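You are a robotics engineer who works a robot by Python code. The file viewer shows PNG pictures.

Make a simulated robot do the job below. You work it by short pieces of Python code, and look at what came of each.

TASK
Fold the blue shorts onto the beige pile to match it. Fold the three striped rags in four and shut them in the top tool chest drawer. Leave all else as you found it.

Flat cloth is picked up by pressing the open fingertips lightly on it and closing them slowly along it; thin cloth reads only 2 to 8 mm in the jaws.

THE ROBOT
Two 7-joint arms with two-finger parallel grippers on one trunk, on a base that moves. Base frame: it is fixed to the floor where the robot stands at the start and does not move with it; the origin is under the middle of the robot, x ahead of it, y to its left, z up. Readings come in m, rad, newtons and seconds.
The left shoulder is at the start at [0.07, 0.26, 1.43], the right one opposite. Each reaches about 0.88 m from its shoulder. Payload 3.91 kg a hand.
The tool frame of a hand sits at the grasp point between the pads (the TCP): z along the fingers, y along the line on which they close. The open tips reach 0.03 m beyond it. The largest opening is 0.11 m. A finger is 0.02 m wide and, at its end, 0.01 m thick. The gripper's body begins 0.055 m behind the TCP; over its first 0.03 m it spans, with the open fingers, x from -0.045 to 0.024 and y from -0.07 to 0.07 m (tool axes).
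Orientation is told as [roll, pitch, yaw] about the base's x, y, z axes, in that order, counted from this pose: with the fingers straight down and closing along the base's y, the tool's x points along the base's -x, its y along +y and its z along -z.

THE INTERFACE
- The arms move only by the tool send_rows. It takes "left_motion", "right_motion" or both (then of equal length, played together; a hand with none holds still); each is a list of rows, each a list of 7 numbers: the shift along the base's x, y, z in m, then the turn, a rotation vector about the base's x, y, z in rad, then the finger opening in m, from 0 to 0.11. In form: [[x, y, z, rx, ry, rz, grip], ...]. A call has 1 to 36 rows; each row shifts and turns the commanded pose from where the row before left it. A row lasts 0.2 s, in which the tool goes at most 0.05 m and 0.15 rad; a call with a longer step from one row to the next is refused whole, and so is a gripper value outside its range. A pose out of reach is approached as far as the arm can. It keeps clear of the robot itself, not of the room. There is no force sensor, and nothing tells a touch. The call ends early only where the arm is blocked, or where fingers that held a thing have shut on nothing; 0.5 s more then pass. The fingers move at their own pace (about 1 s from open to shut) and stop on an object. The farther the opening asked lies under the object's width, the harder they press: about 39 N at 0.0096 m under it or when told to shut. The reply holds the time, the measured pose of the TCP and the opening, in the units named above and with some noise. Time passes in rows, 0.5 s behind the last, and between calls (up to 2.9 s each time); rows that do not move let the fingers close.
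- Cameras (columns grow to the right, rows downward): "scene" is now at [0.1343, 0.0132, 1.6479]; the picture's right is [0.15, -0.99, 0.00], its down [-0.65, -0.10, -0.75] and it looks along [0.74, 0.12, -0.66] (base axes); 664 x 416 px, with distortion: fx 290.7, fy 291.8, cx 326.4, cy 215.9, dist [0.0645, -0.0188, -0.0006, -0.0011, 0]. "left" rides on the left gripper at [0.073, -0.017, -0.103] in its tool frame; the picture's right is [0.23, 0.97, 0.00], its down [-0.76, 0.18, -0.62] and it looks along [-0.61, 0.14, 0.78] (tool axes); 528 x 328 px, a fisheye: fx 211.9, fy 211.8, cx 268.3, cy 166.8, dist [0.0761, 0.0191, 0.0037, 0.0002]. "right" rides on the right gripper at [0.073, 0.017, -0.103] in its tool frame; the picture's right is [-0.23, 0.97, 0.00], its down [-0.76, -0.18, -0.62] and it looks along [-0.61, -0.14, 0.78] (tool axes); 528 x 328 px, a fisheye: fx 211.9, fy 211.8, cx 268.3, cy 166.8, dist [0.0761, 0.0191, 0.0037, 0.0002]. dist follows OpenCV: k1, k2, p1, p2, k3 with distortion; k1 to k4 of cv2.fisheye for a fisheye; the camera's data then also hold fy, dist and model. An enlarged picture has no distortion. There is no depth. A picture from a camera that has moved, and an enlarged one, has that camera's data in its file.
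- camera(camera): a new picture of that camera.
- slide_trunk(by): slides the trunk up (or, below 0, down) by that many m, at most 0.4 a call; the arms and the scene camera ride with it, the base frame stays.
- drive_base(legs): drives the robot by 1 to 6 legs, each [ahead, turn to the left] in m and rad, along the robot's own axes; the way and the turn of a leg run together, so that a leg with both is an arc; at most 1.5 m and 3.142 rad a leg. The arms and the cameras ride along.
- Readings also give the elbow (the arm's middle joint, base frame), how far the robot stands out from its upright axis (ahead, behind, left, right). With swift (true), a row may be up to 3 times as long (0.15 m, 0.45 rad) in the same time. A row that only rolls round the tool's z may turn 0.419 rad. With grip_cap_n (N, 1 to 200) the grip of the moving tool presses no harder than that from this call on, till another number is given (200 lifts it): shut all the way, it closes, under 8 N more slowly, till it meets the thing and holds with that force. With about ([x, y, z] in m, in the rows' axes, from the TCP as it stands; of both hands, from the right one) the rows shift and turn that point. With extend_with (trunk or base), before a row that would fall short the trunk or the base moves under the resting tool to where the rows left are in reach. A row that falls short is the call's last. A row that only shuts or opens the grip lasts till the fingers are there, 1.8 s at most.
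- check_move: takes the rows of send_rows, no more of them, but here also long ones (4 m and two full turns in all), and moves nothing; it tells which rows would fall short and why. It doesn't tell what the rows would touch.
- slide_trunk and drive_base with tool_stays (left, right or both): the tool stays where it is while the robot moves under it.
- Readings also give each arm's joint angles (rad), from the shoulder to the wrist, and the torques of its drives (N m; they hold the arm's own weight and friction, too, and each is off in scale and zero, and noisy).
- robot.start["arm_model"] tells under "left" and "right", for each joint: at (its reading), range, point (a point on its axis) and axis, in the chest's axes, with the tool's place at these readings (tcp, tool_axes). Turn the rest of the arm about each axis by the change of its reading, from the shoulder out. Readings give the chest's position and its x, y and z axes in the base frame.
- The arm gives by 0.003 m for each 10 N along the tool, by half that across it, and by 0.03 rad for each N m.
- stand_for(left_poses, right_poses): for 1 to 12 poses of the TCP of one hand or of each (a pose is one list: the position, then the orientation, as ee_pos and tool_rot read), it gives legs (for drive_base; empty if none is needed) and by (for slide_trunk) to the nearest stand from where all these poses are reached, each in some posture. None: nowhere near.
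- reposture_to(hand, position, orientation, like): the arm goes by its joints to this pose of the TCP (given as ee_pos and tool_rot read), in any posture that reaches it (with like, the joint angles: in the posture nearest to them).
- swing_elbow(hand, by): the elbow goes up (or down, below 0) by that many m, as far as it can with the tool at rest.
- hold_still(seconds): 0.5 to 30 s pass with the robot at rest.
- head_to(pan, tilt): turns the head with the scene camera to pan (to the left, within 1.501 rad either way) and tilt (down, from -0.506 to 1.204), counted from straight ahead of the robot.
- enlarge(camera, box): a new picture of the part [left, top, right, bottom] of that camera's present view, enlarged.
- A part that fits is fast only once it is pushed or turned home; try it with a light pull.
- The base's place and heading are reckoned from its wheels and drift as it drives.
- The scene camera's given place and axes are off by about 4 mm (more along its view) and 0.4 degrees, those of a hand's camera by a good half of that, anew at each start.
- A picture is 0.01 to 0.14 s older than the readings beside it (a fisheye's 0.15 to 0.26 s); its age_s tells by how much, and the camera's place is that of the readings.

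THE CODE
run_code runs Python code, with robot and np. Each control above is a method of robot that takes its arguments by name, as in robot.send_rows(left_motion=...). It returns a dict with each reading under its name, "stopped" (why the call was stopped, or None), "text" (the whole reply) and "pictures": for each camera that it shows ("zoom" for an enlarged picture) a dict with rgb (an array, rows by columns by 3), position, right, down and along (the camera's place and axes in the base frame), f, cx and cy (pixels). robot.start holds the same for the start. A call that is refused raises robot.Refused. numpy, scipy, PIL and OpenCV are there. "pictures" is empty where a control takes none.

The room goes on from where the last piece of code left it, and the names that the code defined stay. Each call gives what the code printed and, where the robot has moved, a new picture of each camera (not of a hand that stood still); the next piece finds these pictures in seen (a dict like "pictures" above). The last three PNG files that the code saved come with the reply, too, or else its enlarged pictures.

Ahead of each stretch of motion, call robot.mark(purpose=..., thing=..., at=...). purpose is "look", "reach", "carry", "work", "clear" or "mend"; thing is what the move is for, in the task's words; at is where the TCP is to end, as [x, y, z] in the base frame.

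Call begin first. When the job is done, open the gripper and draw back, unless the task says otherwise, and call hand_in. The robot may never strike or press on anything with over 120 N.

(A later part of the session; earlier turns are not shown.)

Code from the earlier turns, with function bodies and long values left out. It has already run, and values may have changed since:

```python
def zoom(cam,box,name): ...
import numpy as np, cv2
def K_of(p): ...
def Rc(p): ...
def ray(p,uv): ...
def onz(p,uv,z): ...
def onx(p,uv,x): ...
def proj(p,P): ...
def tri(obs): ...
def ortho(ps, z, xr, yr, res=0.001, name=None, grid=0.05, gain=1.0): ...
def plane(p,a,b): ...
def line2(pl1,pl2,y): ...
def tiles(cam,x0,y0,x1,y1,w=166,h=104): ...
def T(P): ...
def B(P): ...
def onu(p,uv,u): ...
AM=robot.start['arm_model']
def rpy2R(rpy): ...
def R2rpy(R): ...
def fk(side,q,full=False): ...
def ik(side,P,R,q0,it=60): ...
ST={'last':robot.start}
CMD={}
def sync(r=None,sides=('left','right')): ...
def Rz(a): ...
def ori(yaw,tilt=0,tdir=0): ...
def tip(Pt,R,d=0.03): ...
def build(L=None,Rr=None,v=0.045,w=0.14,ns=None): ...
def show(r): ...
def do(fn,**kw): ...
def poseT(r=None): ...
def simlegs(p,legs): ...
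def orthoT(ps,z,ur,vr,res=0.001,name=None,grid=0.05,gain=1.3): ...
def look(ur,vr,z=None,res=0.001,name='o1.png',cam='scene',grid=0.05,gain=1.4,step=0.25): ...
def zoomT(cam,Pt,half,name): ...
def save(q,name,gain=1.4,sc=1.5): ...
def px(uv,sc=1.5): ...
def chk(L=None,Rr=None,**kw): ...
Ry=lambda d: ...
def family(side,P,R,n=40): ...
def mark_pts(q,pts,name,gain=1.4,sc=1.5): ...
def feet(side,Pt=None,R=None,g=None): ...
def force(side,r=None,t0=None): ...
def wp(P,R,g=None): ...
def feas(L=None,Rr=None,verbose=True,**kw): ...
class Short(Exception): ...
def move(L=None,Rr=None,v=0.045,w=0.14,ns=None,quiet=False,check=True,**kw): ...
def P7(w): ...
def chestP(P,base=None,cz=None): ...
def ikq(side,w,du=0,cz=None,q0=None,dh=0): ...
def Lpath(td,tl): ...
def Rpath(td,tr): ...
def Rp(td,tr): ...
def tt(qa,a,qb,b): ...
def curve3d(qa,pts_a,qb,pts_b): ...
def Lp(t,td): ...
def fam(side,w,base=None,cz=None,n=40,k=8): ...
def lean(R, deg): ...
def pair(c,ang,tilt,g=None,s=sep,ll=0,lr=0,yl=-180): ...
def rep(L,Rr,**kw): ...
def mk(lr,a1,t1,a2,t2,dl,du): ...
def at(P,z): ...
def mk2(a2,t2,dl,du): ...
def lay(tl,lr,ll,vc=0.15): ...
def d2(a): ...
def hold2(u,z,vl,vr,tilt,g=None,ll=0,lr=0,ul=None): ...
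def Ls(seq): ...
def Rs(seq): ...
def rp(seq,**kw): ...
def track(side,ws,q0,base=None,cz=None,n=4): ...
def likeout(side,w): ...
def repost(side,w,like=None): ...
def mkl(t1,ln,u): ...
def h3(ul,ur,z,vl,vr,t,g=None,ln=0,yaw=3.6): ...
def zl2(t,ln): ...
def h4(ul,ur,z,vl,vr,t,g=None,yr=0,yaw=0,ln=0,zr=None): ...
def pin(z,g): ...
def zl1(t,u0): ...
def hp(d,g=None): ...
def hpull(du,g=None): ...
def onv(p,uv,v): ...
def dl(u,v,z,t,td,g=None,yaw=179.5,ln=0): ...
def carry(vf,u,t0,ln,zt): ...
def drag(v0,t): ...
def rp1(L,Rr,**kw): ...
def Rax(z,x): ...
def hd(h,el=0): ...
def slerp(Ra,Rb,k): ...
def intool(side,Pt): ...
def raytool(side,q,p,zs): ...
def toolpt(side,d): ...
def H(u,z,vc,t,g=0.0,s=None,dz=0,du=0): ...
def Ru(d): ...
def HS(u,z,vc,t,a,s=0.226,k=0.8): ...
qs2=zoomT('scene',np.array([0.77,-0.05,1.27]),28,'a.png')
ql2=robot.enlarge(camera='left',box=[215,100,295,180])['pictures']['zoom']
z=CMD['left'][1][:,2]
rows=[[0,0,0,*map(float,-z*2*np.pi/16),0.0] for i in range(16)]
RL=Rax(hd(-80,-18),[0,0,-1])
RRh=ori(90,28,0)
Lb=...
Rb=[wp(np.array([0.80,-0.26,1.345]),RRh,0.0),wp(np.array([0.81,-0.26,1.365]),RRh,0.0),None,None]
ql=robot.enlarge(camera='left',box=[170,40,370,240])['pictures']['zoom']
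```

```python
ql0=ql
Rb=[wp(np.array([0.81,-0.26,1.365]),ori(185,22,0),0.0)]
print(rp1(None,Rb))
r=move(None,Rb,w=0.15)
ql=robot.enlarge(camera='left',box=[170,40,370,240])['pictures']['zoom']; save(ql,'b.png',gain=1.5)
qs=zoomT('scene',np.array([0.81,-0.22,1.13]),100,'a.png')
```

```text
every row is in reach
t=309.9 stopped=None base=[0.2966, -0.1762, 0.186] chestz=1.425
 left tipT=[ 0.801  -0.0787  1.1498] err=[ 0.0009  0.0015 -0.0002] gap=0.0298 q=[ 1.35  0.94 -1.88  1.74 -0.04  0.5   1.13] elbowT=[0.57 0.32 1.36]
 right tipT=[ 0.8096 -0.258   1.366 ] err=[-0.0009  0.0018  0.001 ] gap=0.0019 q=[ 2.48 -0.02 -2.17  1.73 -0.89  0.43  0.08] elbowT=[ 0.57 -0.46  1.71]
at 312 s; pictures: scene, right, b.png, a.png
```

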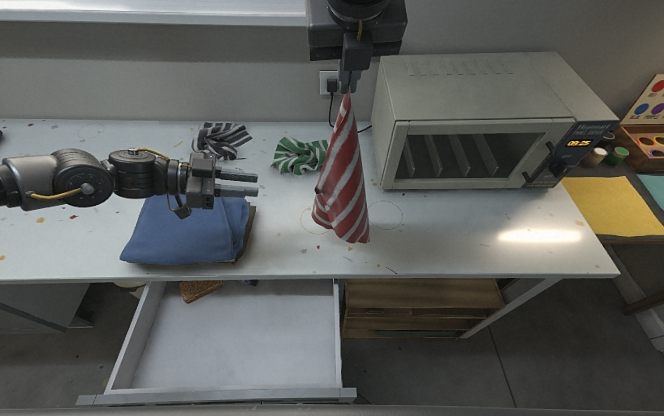

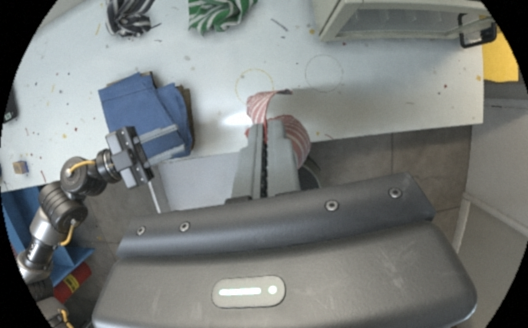

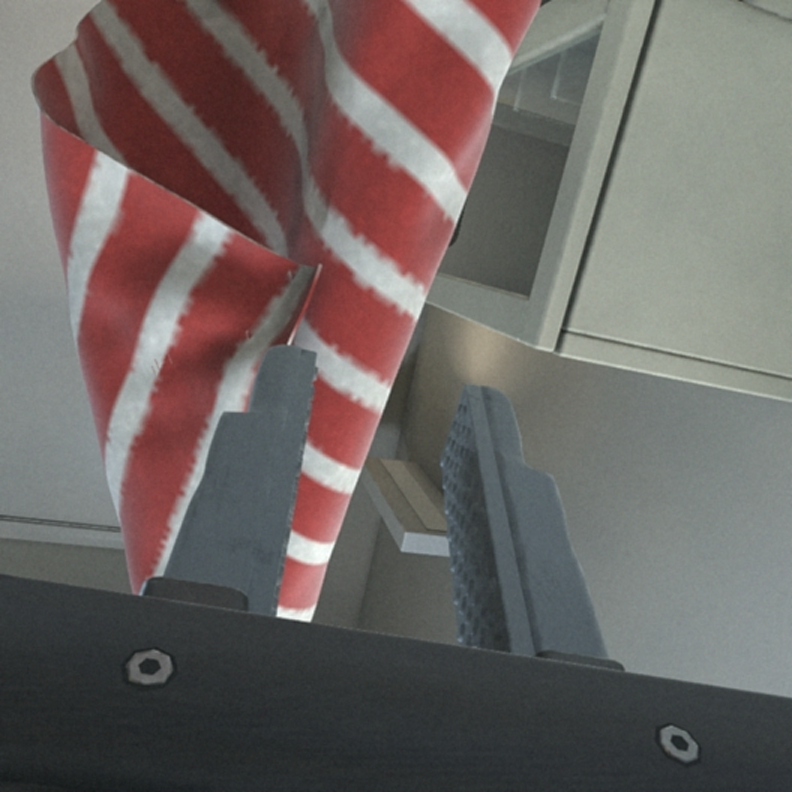

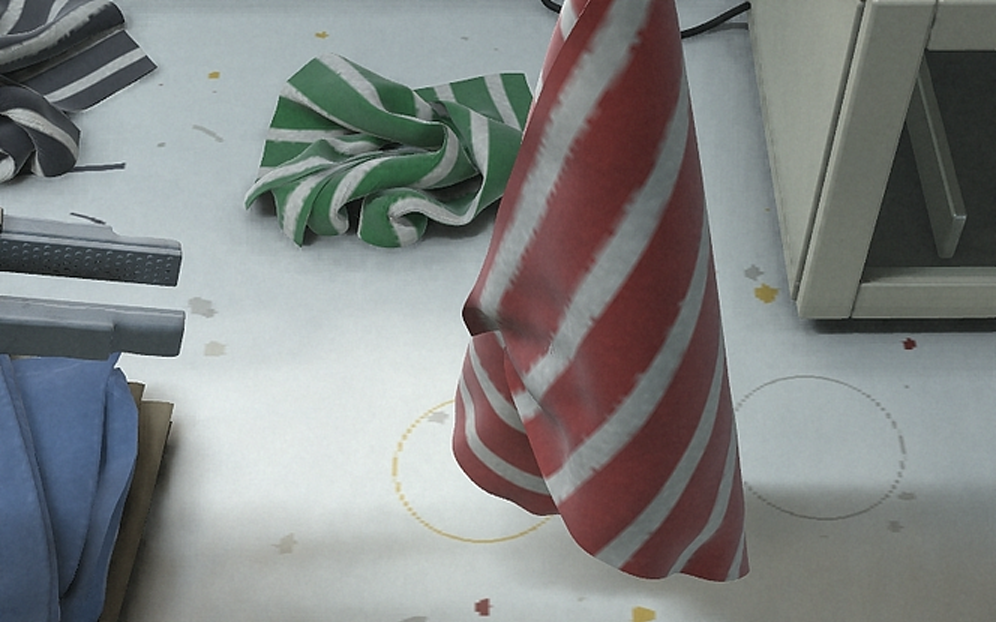

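```python
qs=zoomT('scene',np.array([0.81,-0.215,1.10]),35,'a.png'); save(qs,'a.png',gain=1.8)
ql=robot.enlarge(camera='left',box=[185,55,295,165])['pictures']['zoom']; save(ql,'b.png',gain=1.5)
```

```text
at 314 s; pictures: a.png, b.png
```

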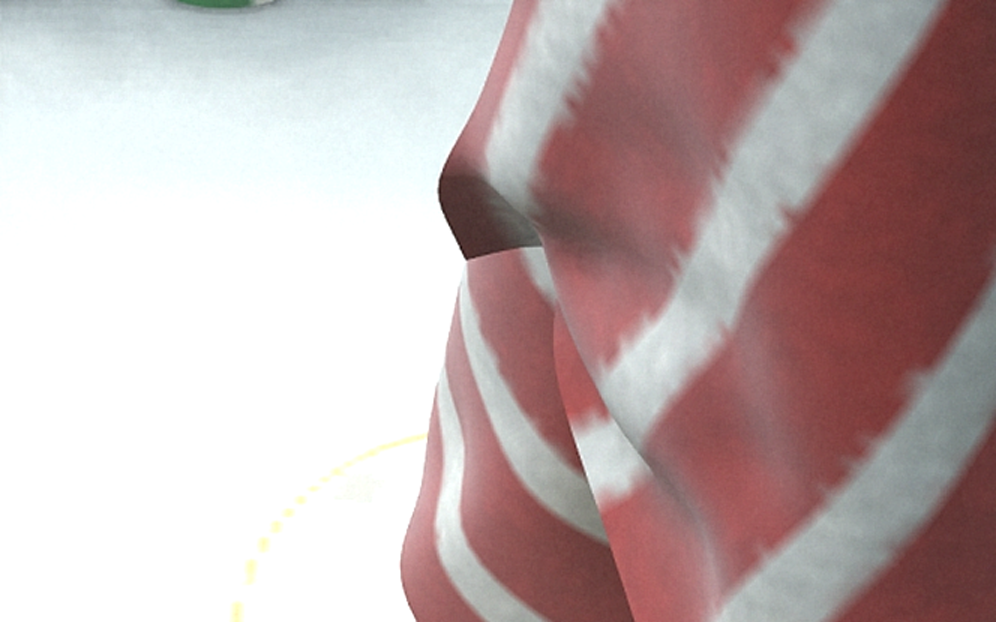

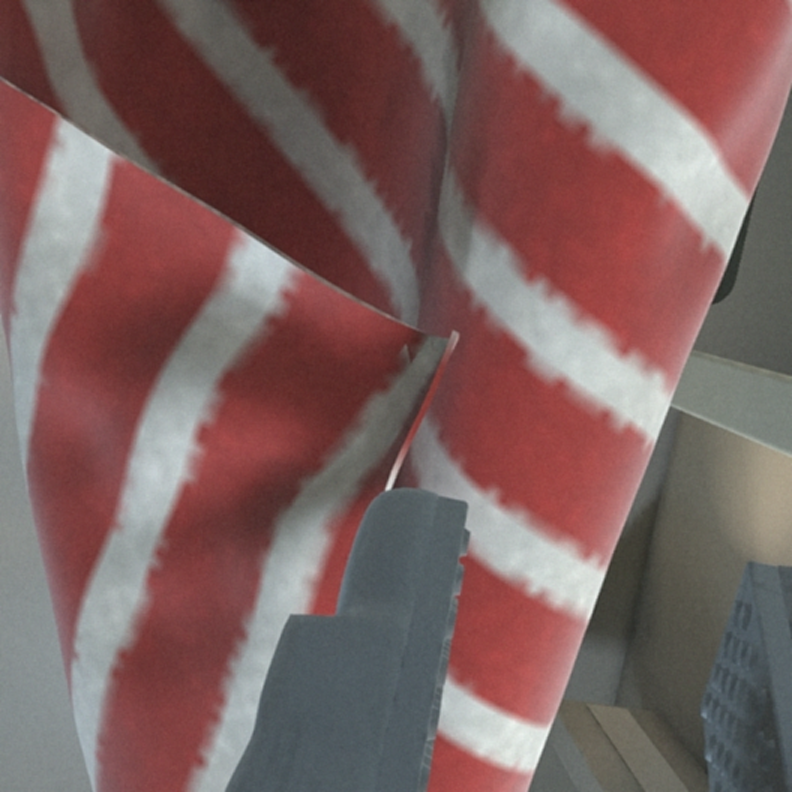

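```python
C=tt(qs,(467,260),ql,(456,333))
print('long edge'); curve3d(qs,[(500,251),(525,247),(543,247)],ql,[(456,333),(445,338),(425,333),(380,310),(300,268),(240,226),(115,152),(55,113),(0,78)])
tt(qs,(572,430),ql,(300,268)); tt(qs,(600,503),ql,(240,226)); tt(qs,(555,320),ql,(380,310))
print('short edge'); curve3d(qs,[(452,230),(439,190),(455,145),(485,90),(500,40)],ql,[(456,333),(425,405),(388,488),(365,540),(335,620),(300,700)])
print('inner'); curve3d(qs,[(467,262),(485,335),(520,405),(580,470)],ql,[(440,170),(480,225),(540,285),(610,345),(670,395)])
curve3d(qs,[(462,290),(470,365),(510,455),(560,510),(608,545)],ql,[(440,230),(470,290),(520,340),(590,400),(655,445)])
```

```text
[ 0.7989 -0.2085  1.1302] miss 0.0026
long edge
(500, 251) [ 0.797  -0.2139  1.1325] 0.0
(525, 247) [ 0.7978 -0.2178  1.1327] 0.0
(543, 247) [ 0.7976 -0.2206  1.1328] 0.0
[ 0.7692 -0.225   1.1251] miss 0.0026
[ 0.7578 -0.2294  1.1206] miss 0.0012
[ 0.786  -0.2224  1.13  ] miss 0.0011
short edge
(452, 230) [ 0.7983 -0.2065  1.1361] 0.0
(439, 190) [ 0.7946 -0.205   1.1497] 0.0
(455, 145) [ 0.7914 -0.2079  1.1634] 0.0
(485, 90) [ 0.7884 -0.2127  1.1788] 0.0
(500, 40) [ 0.7862 -0.2152  1.1915] 0.0
inner
(467, 262) [ 0.8088 -0.2081  1.1159] 0.0
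(485, 335) [ 0.7992 -0.211   1.1093] 0.0
(520, 405) [ 0.792  -0.2165  1.1024] 0.0013
(580, 470) [ 0.7887 -0.2258  1.0985] 0.0068
(462, 290) [ 0.7992 -0.2076  1.1205] 0.0
(470, 365) [ 0.7925 -0.2086  1.1126] 0.0017
(510, 455) [ 0.7873 -0.2143  1.108 ] 0.0091
(560, 510) [ 0.7843 -0.2218  1.1051] 0.0138
(608, 545) [ 0.7826 -0.2292  1.1032] 0.0169
at 314 s; pictures: none, as the robot has not moved
```

```python
zf=hd(-113,-8); RG=Rax(zf,[0.15,0,-1])
G=np.array([0.792,-0.2205,1.140])
Lb=[wp(G-0.05*zf,RG,0.024),wp(G-0.02*zf,RG,0.024)]
print(rp1(Lb+[wp(G,RG,0.024)],None))
robot.mark(purpose='reach',thing='red striped rag',at=list(map(float,tip(G,RG))))
r=move(Lb,None)
ql=robot.enlarge(camera='left',box=[215,80,315,180])['pictures']['zoom']; mark_pts(ql,feet('left',G),'b.png',gain=1.5)
qs=zoomT('scene',np.array([0.80,-0.21,1.13]),30,'a.png'); mark_pts(qs,feet('left',G),'a.png',gain=1.6)
```

```text
every row is in reach
t=316.2 stopped=None base=[0.2966, -0.1762, 0.186] chestz=1.425
 left tipT=[ 0.8011 -0.2018  1.1428] err=[0.0013 0.0007 0.    ] gap=0.0239 q=[ 1.3   0.43 -1.88  1.13 -0.04  1.2   0.93] elbowT=[0.67 0.16 1.32]
 right tipT=[ 0.81   -0.2588  1.3652] err=[-0.0003  0.0011  0.0002] gap=0.0019 q=[ 2.48 -0.02 -2.17  1.73 -0.89  0.43  0.08] elbowT=[ 0.57 -0.46  1.71]
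at 318 s; pictures: scene, left, b.png, a.png
```

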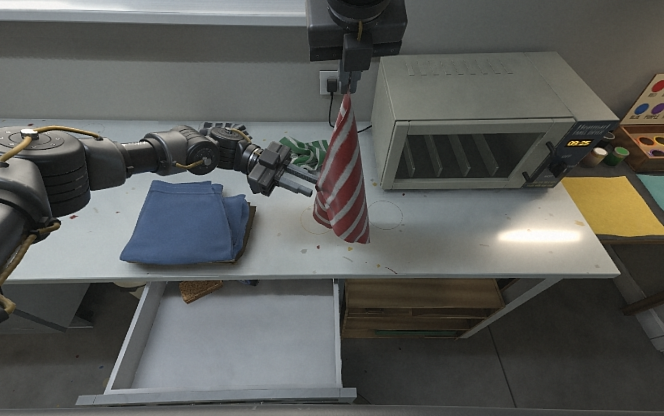

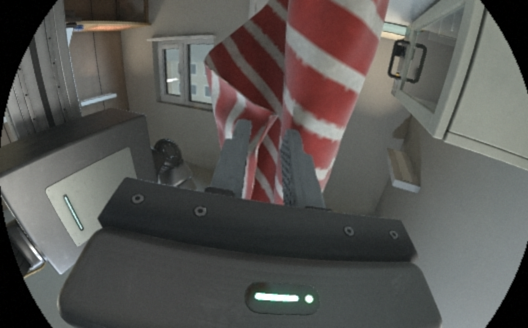

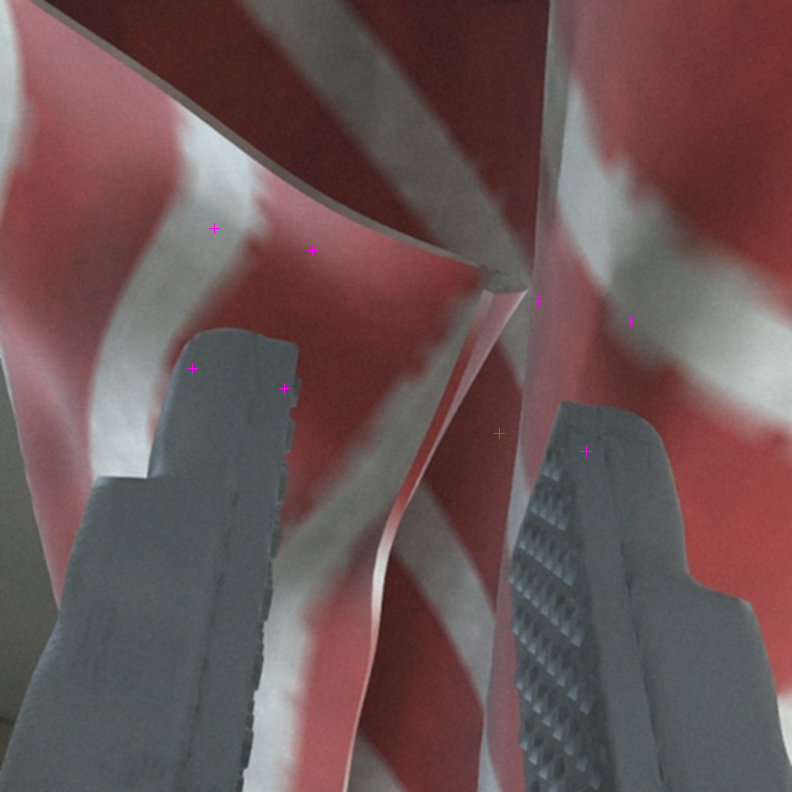

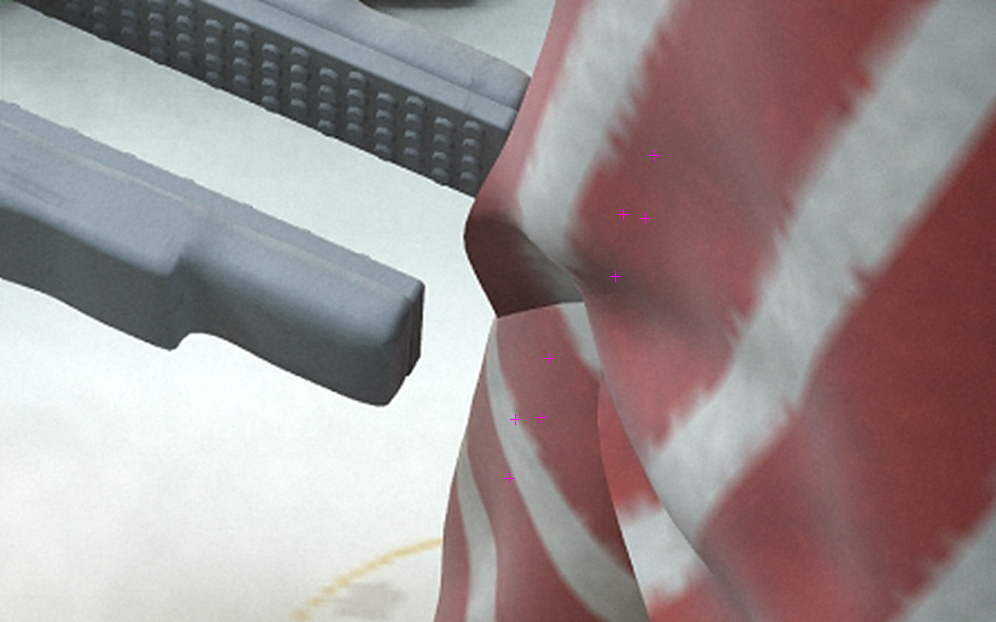

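```python
G1=toolpt('left',[0.001,-0.001,0.021])
r=move([wp(G1,RG,0.021)],None,v=0.012)
ql=robot.enlarge(camera='left',box=[215,80,315,180])['pictures']['zoom']; save(ql,'b.png',gain=1.5)
qs=zoomT('scene',np.array([0.80,-0.21,1.13]),30,'a.png'); save(qs,'a.png',gain=1.6)
```

```text
t=318.6 stopped=None base=[0.2966, -0.1762, 0.186] chestz=1.425
 left tipT=[ 0.7918 -0.2201  1.1382] err=[ 0.0008  0.001  -0.0005] gap=0.0208 q=[ 1.29  0.42 -1.88  1.16 -0.04  1.14  0.92] elbowT=[0.67 0.16 1.32]
 right tipT=[ 0.8099 -0.2587  1.3652] err=[-0.0004  0.0012  0.0002] gap=0.0019 q=[ 2.48 -0.02 -2.17  1.73 -0.89  0.43  0.08] elbowT=[ 0.57 -0.46  1.71]
at 320 s; pictures: scene, left, b.png, a.png
```

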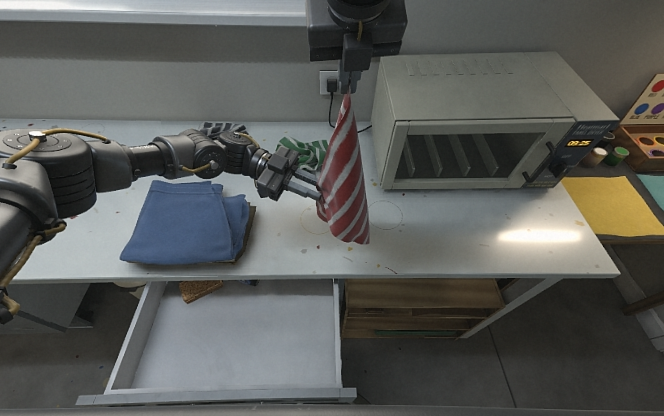

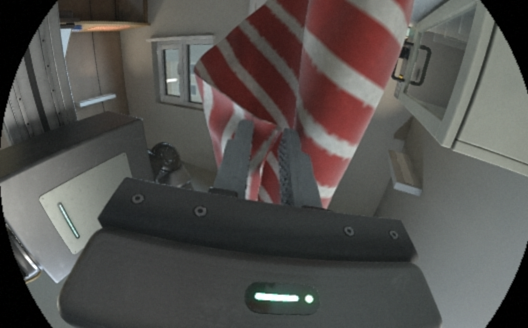

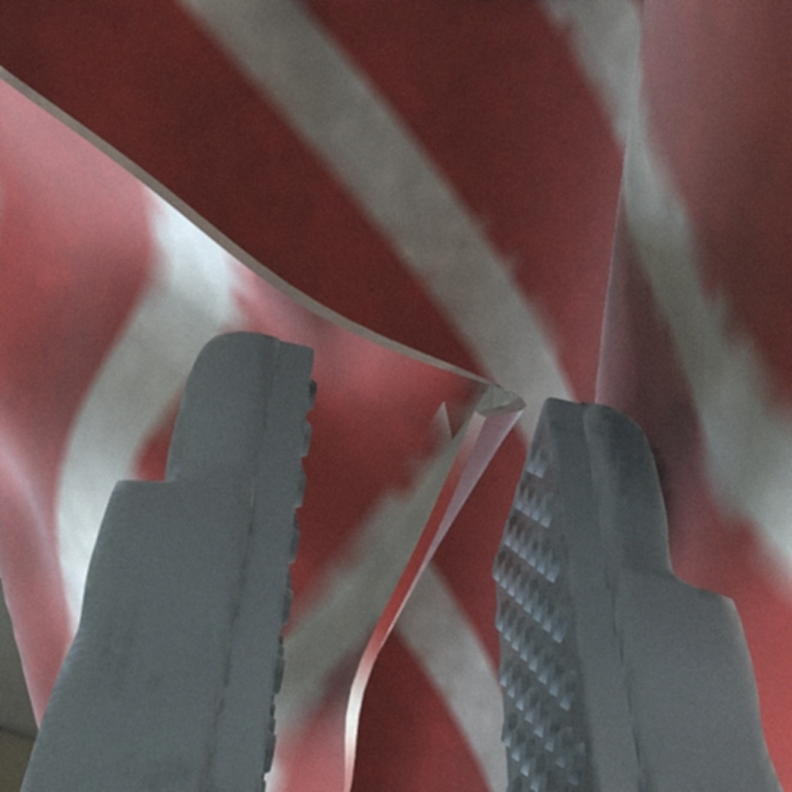

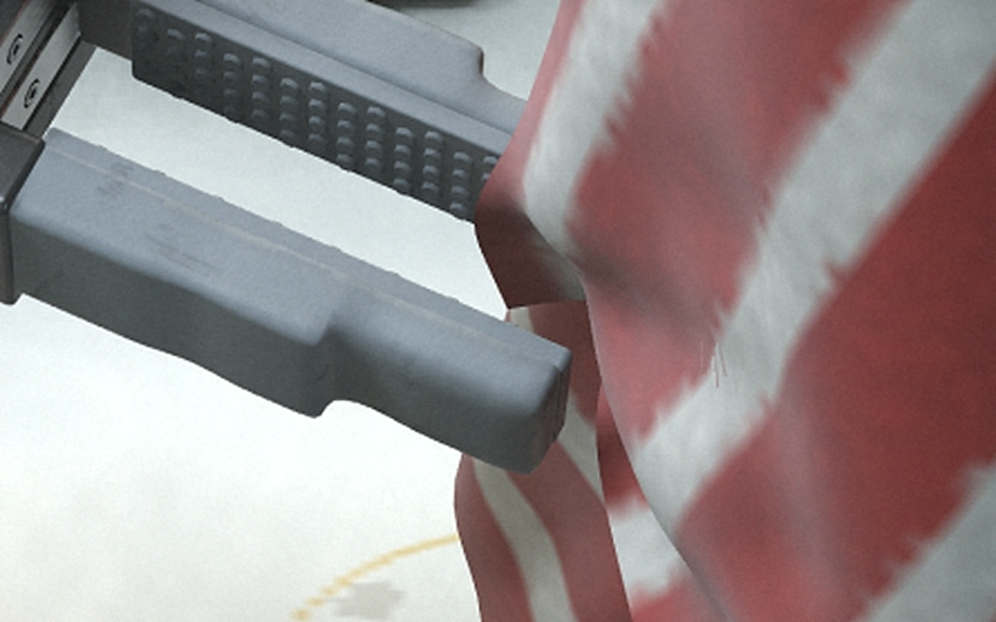

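```python
G1=toolpt('left',[0.0,0.002,0.005])
r=move([wp(G1,RG,0.019),wp(G1,RG,0.0)],None)
RLh=ori(-90,20,0)
Lb=[wp(np.array([0.80,-0.15,1.17]),slerp(RG,RLh,0.25),0.0)]
Rb=[wp(np.array([0.805,-0.265,1.355]),ori(150,22,0),0.0)]
r=move(Lb,Rb,w=0.15)
ql=robot.enlarge(camera='left',box=[170,40,370,240])['pictures']['zoom']; save(ql,'b.png',gain=1.5)
qs=zoomT('scene',np.array([0.81,-0.22,1.2]),110,'a.png')
```

```text
t=323.2 stopped=None base=[0.2966, -0.1762, 0.186] chestz=1.425
 left tipT=[ 0.7923 -0.2259  1.1381] err=[ 0.0014  0.0007 -0.0002] gap=0.0019 q=[ 1.29  0.4  -1.88  1.16 -0.04  1.14  0.93] elbowT=[0.67 0.15 1.32]
 right tipT=[ 0.8098 -0.2588  1.3652] err=[-0.0005  0.0011  0.0002] gap=0.0019 q=[ 2.48 -0.02 -2.17  1.73 -0.89  0.43  0.08] elbowT=[ 0.57 -0.46  1.71]
t=325.1 stopped=None base=[0.2966, -0.1762, 0.186] chestz=1.425
 left tipT=[ 0.8012 -0.1489  1.1698] err=[ 0.001   0.0013 -0.0002] gap=0.0019 q=[ 1.62  0.62 -2.09  1.53 -0.17  0.78  0.97] elbowT=[0.65 0.23 1.43]
 right tipT=[ 0.8045 -0.2644  1.3558] err=[-0.0007  0.0005  0.0008] gap=0.0019 q=[ 2.42  0.02 -2.09  1.76 -0.98  0.36  0.67] elbowT=[ 0.59 -0.47  1.7 ]
at 327 s; pictures: scene, right, left, b.png, a.png
```

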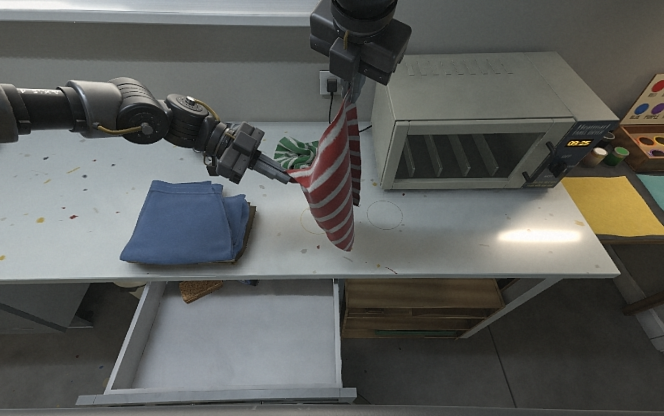

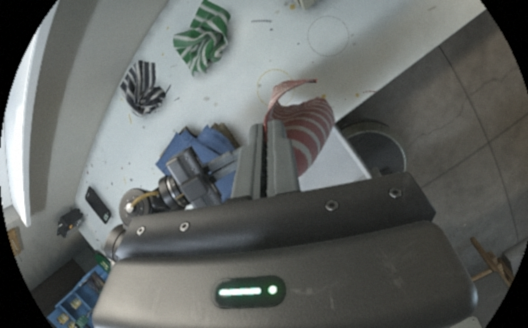

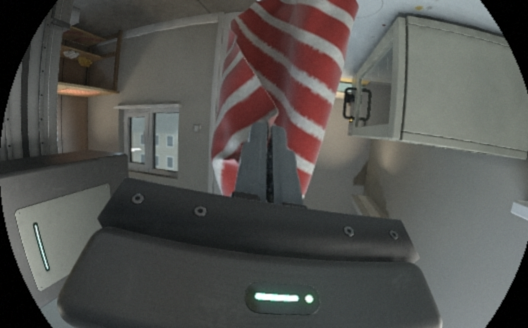

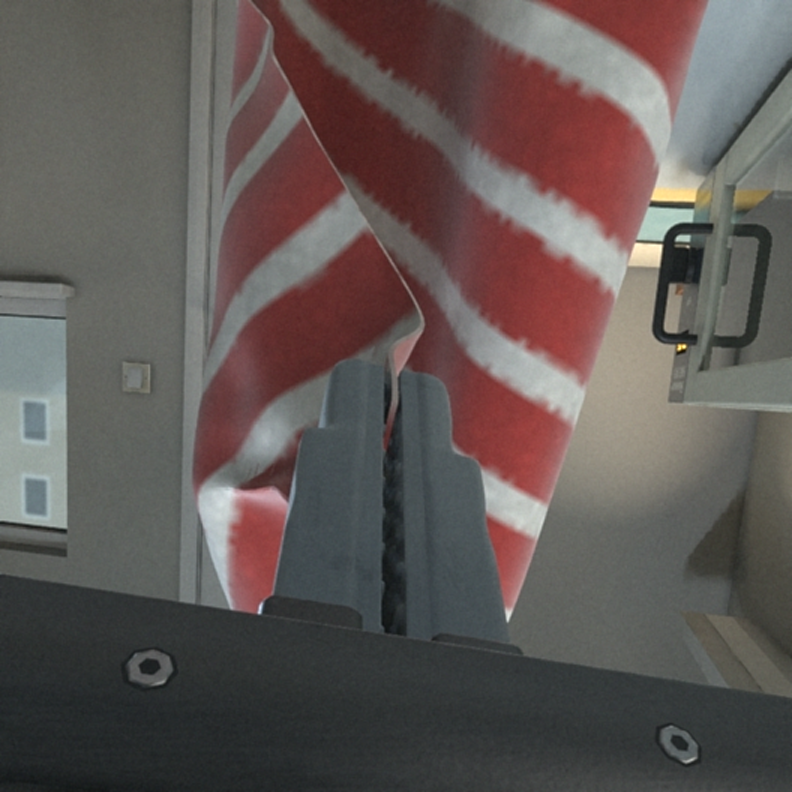

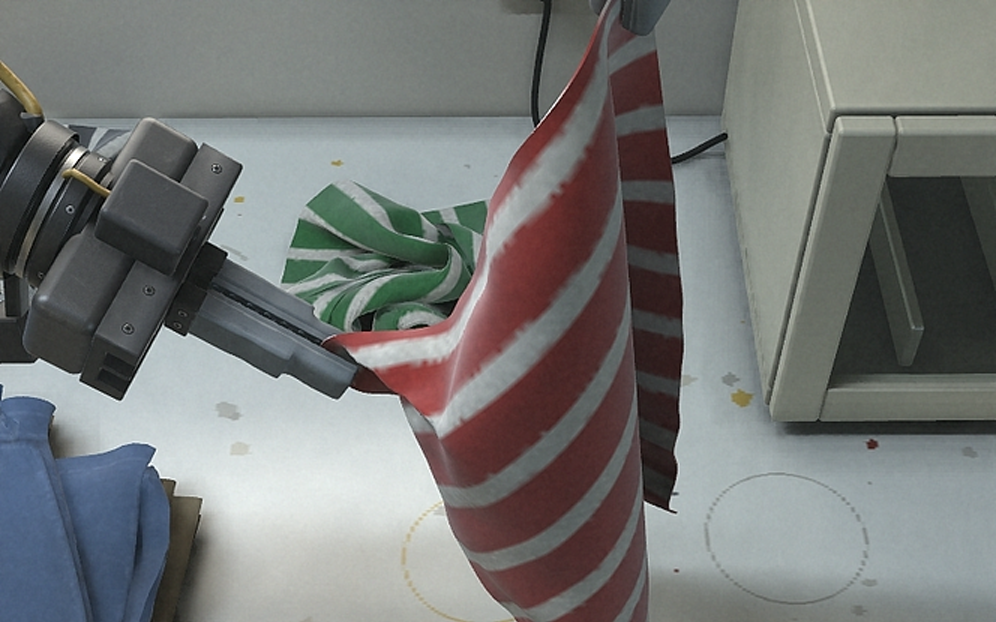

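```python
Lc=CMD['left'][1]
fin=H(0.78,1.29,-0.17,20,s=0.245,dz=0.006)
Lb=[wp(np.array([0.80,-0.085,1.23]),slerp(Lc,RLh,0.5),0.0),fin[0]]
Rb=[wp(np.array([0.795,-0.285,1.34]),ori(112,21,0),0.0),fin[1]]
print(rp1(Lb,Rb))
robot.mark(purpose='work',thing='red striped rag',at=list(map(float,fin[1][0])))
r=move(Lb,Rb,w=0.15)
ql=robot.enlarge(camera='left',box=[130,30,330,230])['pictures']['zoom']; save(ql,'b.png',gain=1.4)
qr=robot.enlarge(camera='right',box=[200,15,400,215])['pictures']['zoom']; save(qr,'c.png',gain=1.5)
qs=zoomT('scene',np.array([0.78,-0.17,1.13]),120,'a.png')
```

```text
every row is in reach
t=331.3 stopped=None base=[0.2966, -0.1762, 0.186] chestz=1.426
 left tipT=[ 0.7805 -0.0472  1.2958] err=[ 0.0005  0.0004 -0.0002] gap=0.0019 q=[ 2.36  0.39 -2.18  2.1  -1.01  0.15  1.62] elbowT=[0.59 0.15 1.67]
 right tipT=[ 0.7793 -0.2926  1.2907] err=[-0.0007 -0.0003  0.0007] gap=0.0019 q=[ 2.26  0.12 -2.01  1.94 -1.08  0.18  1.79] elbowT=[ 0.62 -0.51  1.66]
at 334 s; pictures: scene, right, left, b.png, c.png, a.png
```

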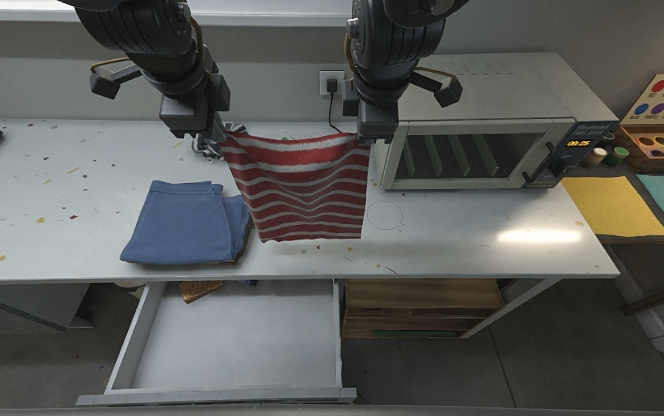

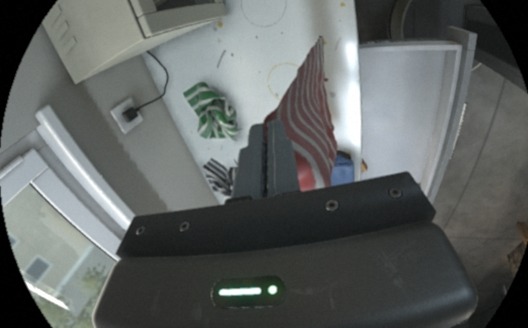

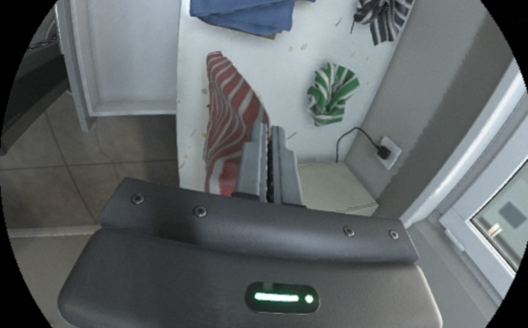

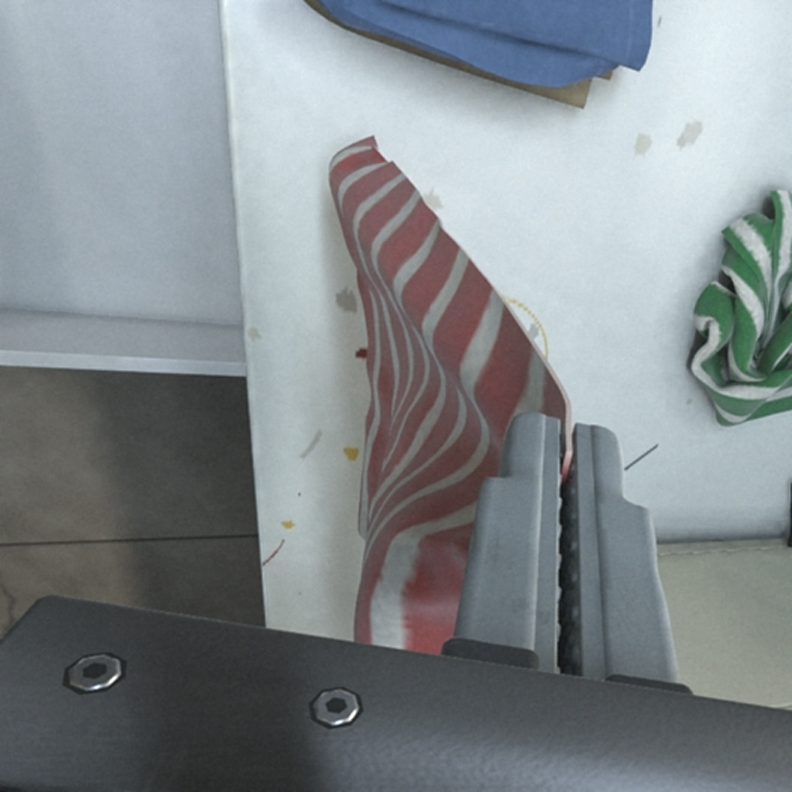

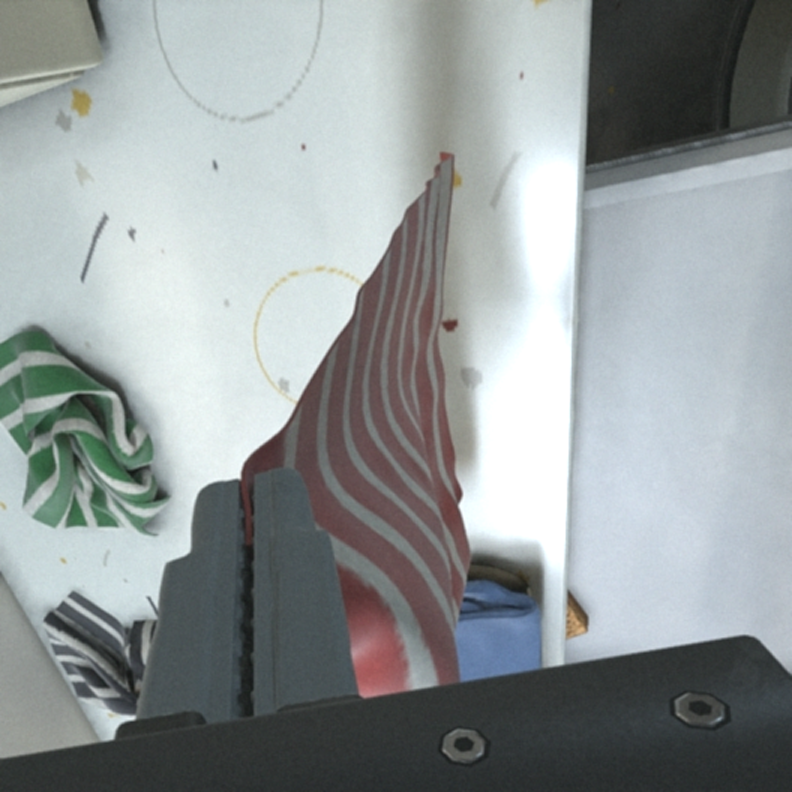

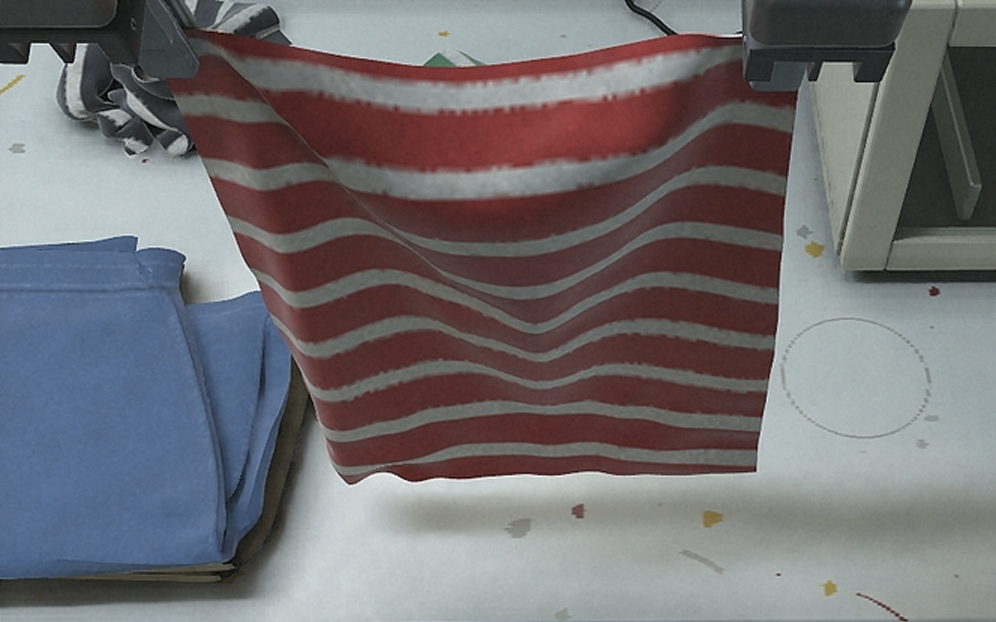

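```python
tt(qs,(756,471),qr,(452,154))
tt(qs,(348,484),ql,(330,165))
for z in (0.96,0.98): print(T(onz(ql,px((374,136)),z)).round(3))
curve3d(qs,[(700,474),(650,476),(590,472),(520,475),(460,476),(412,481),(385,473)],qr,[(452,154),(449,220),(442,300),(438,345),(445,410),(452,460),(461,495),(455,510)])
print('top edge guess')
for u in (0.74,0.76,0.775):
    o=T(np.array(qs['position'])); P=T(onz(qs,px((455,68)),1.2)); k=(u-o[0])/(P[0]-o[0]); print((o+k*(P-o)).round(3))
```

```text
[ 0.7731 -0.3163  0.9833] miss 0.0046
[ 0.7614 -0.0657  0.9824] miss 0.0054
[ 0.785 -0.05   0.96 ]
[ 0.782 -0.046  0.98 ]
(700, 474) [ 0.7791 -0.2848  0.9678] 0.0001
(650, 476) [ 0.7851 -0.2538  0.9556] 0.0
(590, 472) [ 0.7917 -0.2152  0.9498] 0.0001
(520, 475) [ 0.7921 -0.1694  0.9457] 0.0001
(460, 476) [ 0.789  -0.131   0.9497] 0.0
(412, 481) [ 0.7842 -0.1006  0.9514] 0.0
(385, 473) [ 0.7873 -0.0837  0.9562] 0.0001
top edge guess
[ 0.74  -0.171  1.324]
[ 0.76  -0.168  1.307]
[ 0.775 -0.165  1.295]
at 334 s; pictures: none, as the robot has not moved
```

```python
S=0.257; vc=-0.205
def HZ(u,z,t,g=0.0): return H(u,z,vc,t,g=g,dz=0.004)
seq=[HZ(0.73,1.265,18),HZ(0.75,1.215,20),HZ(0.795,1.165,25),HZ(0.86,1.10,30),HZ(0.925,1.04,35),HZ(0.97,0.997,38)]
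print(rp(seq+[HZ(0.935,0.99,40),HZ(0.885,0.972,42),HZ(0.83,0.95,44),HZ(0.772,0.92,45)]))
robot.mark(purpose='work',thing='red striped rag',at=list(map(float,seq[-1][1][0])))
r=move(Ls(seq),Rs(seq),v=0.03)
look((0.68,1.06),(-0.42,0.02),z=0.902,res=0.0005,name='o1.png')
```

```text
every row is in reach
t=340.7 stopped=None base=[0.2966, -0.1762, 0.186] chestz=1.427
 left tipT=[ 0.9709 -0.0758  1.0004] err=[ 0.0007  0.0009 -0.0005] gap=0.0019 q=[ 1.49  0.24 -2.17  1.29 -0.64 -0.5   1.04] elbowT=[0.7  0.09 1.38]
 right tipT=[ 0.9695 -0.3331  0.9967] err=[-0.0005  0.0004 -0.0002] gap=0.0019 q=[ 1.46  0.12 -2.14  1.2  -0.69 -0.5   1.09] elbowT=[ 0.7  -0.51  1.37]
at 341 s; pictures: scene, right, left, o1.png
```

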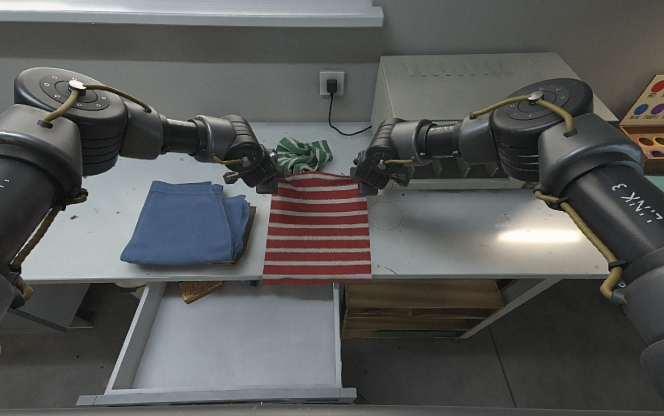

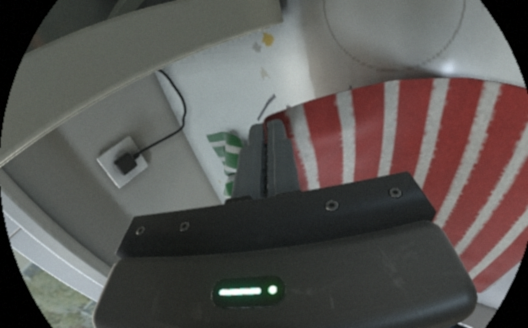

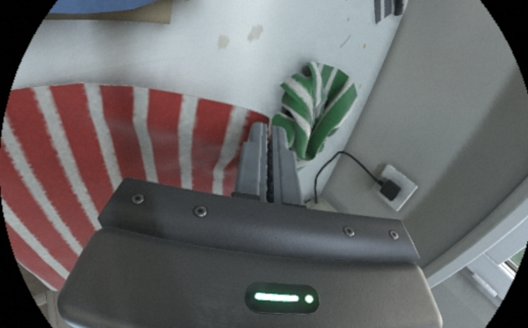

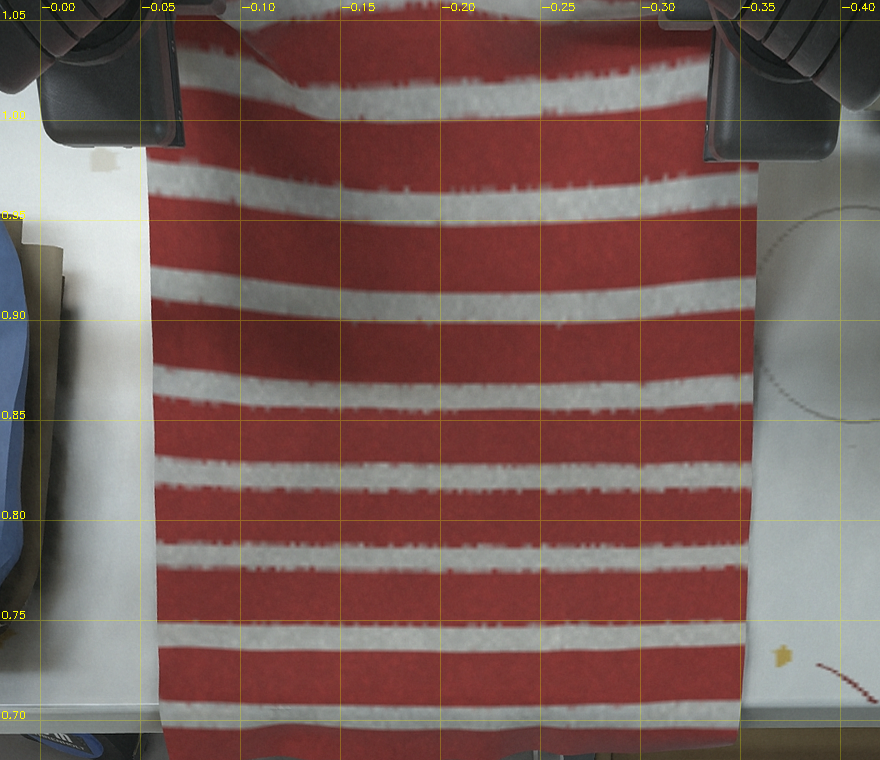

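```python
S=0.262; vc=-0.197
seq=[HZ(1.028,0.997,48)]
r=move(Ls(seq),Rs(seq),v=0.02)
look((0.68,1.06),(-0.42,0.02),z=0.902,res=0.0005,name='o1.png')
```

```text
t=341.8 stopped=None base=[0.2966, -0.1762, 0.186] chestz=1.426
 left tipT=[ 1.0291 -0.0656  1.0014] err=[0.0011 0.0006 0.0005] gap=0.0019 q=[ 1.42  0.22 -2.17  1.1  -0.43 -0.55  0.86] elbowT=[0.69 0.09 1.35]
 right tipT=[ 1.0275 -0.3283  0.9978] err=[-0.0004 -0.0003  0.0008] gap=0.0019 q=[ 1.38  0.06 -2.14  0.98 -0.5  -0.56  0.92] elbowT=[ 0.69 -0.49  1.34]
at 342 s; pictures: scene, right, left, o1.png
```

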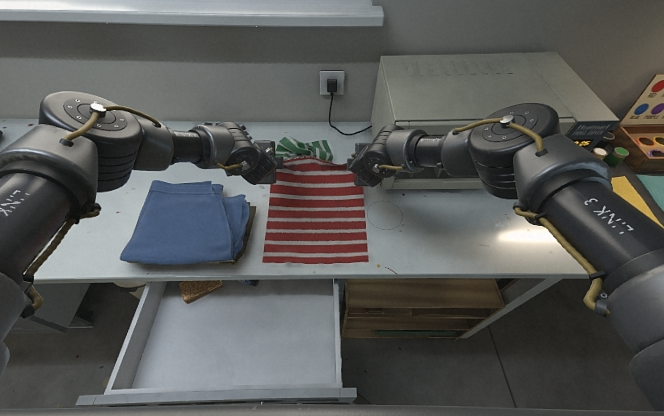

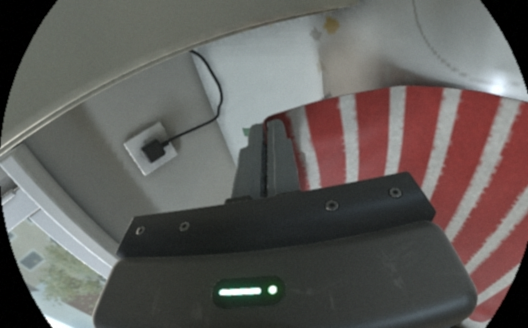

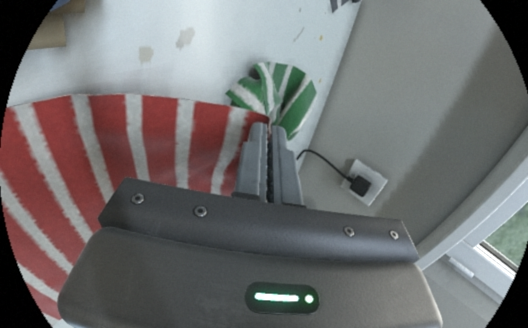

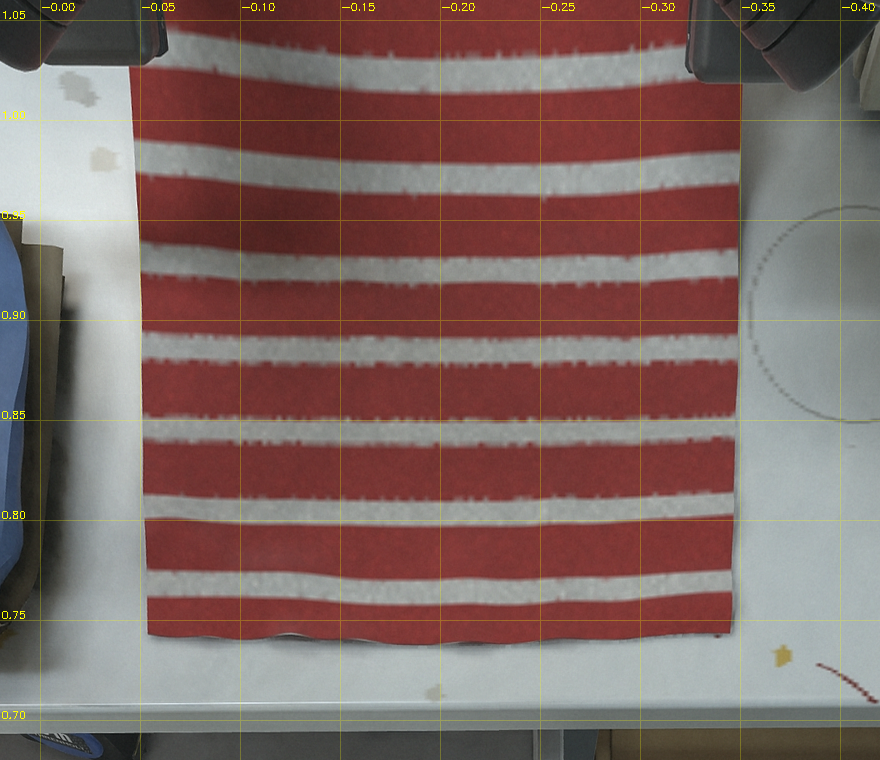

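```python
S=0.266; vc=-0.1995
seq=[HZ(0.985,1.012,47),HZ(0.93,1.015,46),HZ(0.87,1.0,45),HZ(0.815,0.968,45),HZ(0.778,0.93,45)]
r=move(Ls(seq),Rs(seq),v=0.03)
look((0.68,1.06),(-0.42,0.02),z=0.902,res=0.0005,name='o1.png')
ql=robot.enlarge(camera='left',box=[130,30,400,230])['pictures']['zoom']; save(ql,'b.png',gain=1.4)
qr=robot.enlarge(camera='right',box=[130,30,400,230])['pictures']['zoom']; save(qr,'c.png',gain=1.5)
```

```text
t=345.4 stopped=None base=[0.2966, -0.1762, 0.186] chestz=1.425
 left tipT=[ 0.7787 -0.0652  0.9334] err=[ 0.0004  0.0015 -0.0006] gap=0.0019 q=[ 1.3   0.35 -2.29  1.87 -0.55 -1.23  1.2 ] elbowT=[0.67 0.14 1.31]
 right tipT=[ 0.7773 -0.3322  0.9299] err=[-0.0009  0.0001 -0.0002] gap=0.0019 q=[ 1.22  0.2  -2.13  1.76 -0.91 -1.24  1.45] elbowT=[ 0.67 -0.54  1.28]
at 345 s; pictures: scene, right, left, o1.png, b.png, c.png
```

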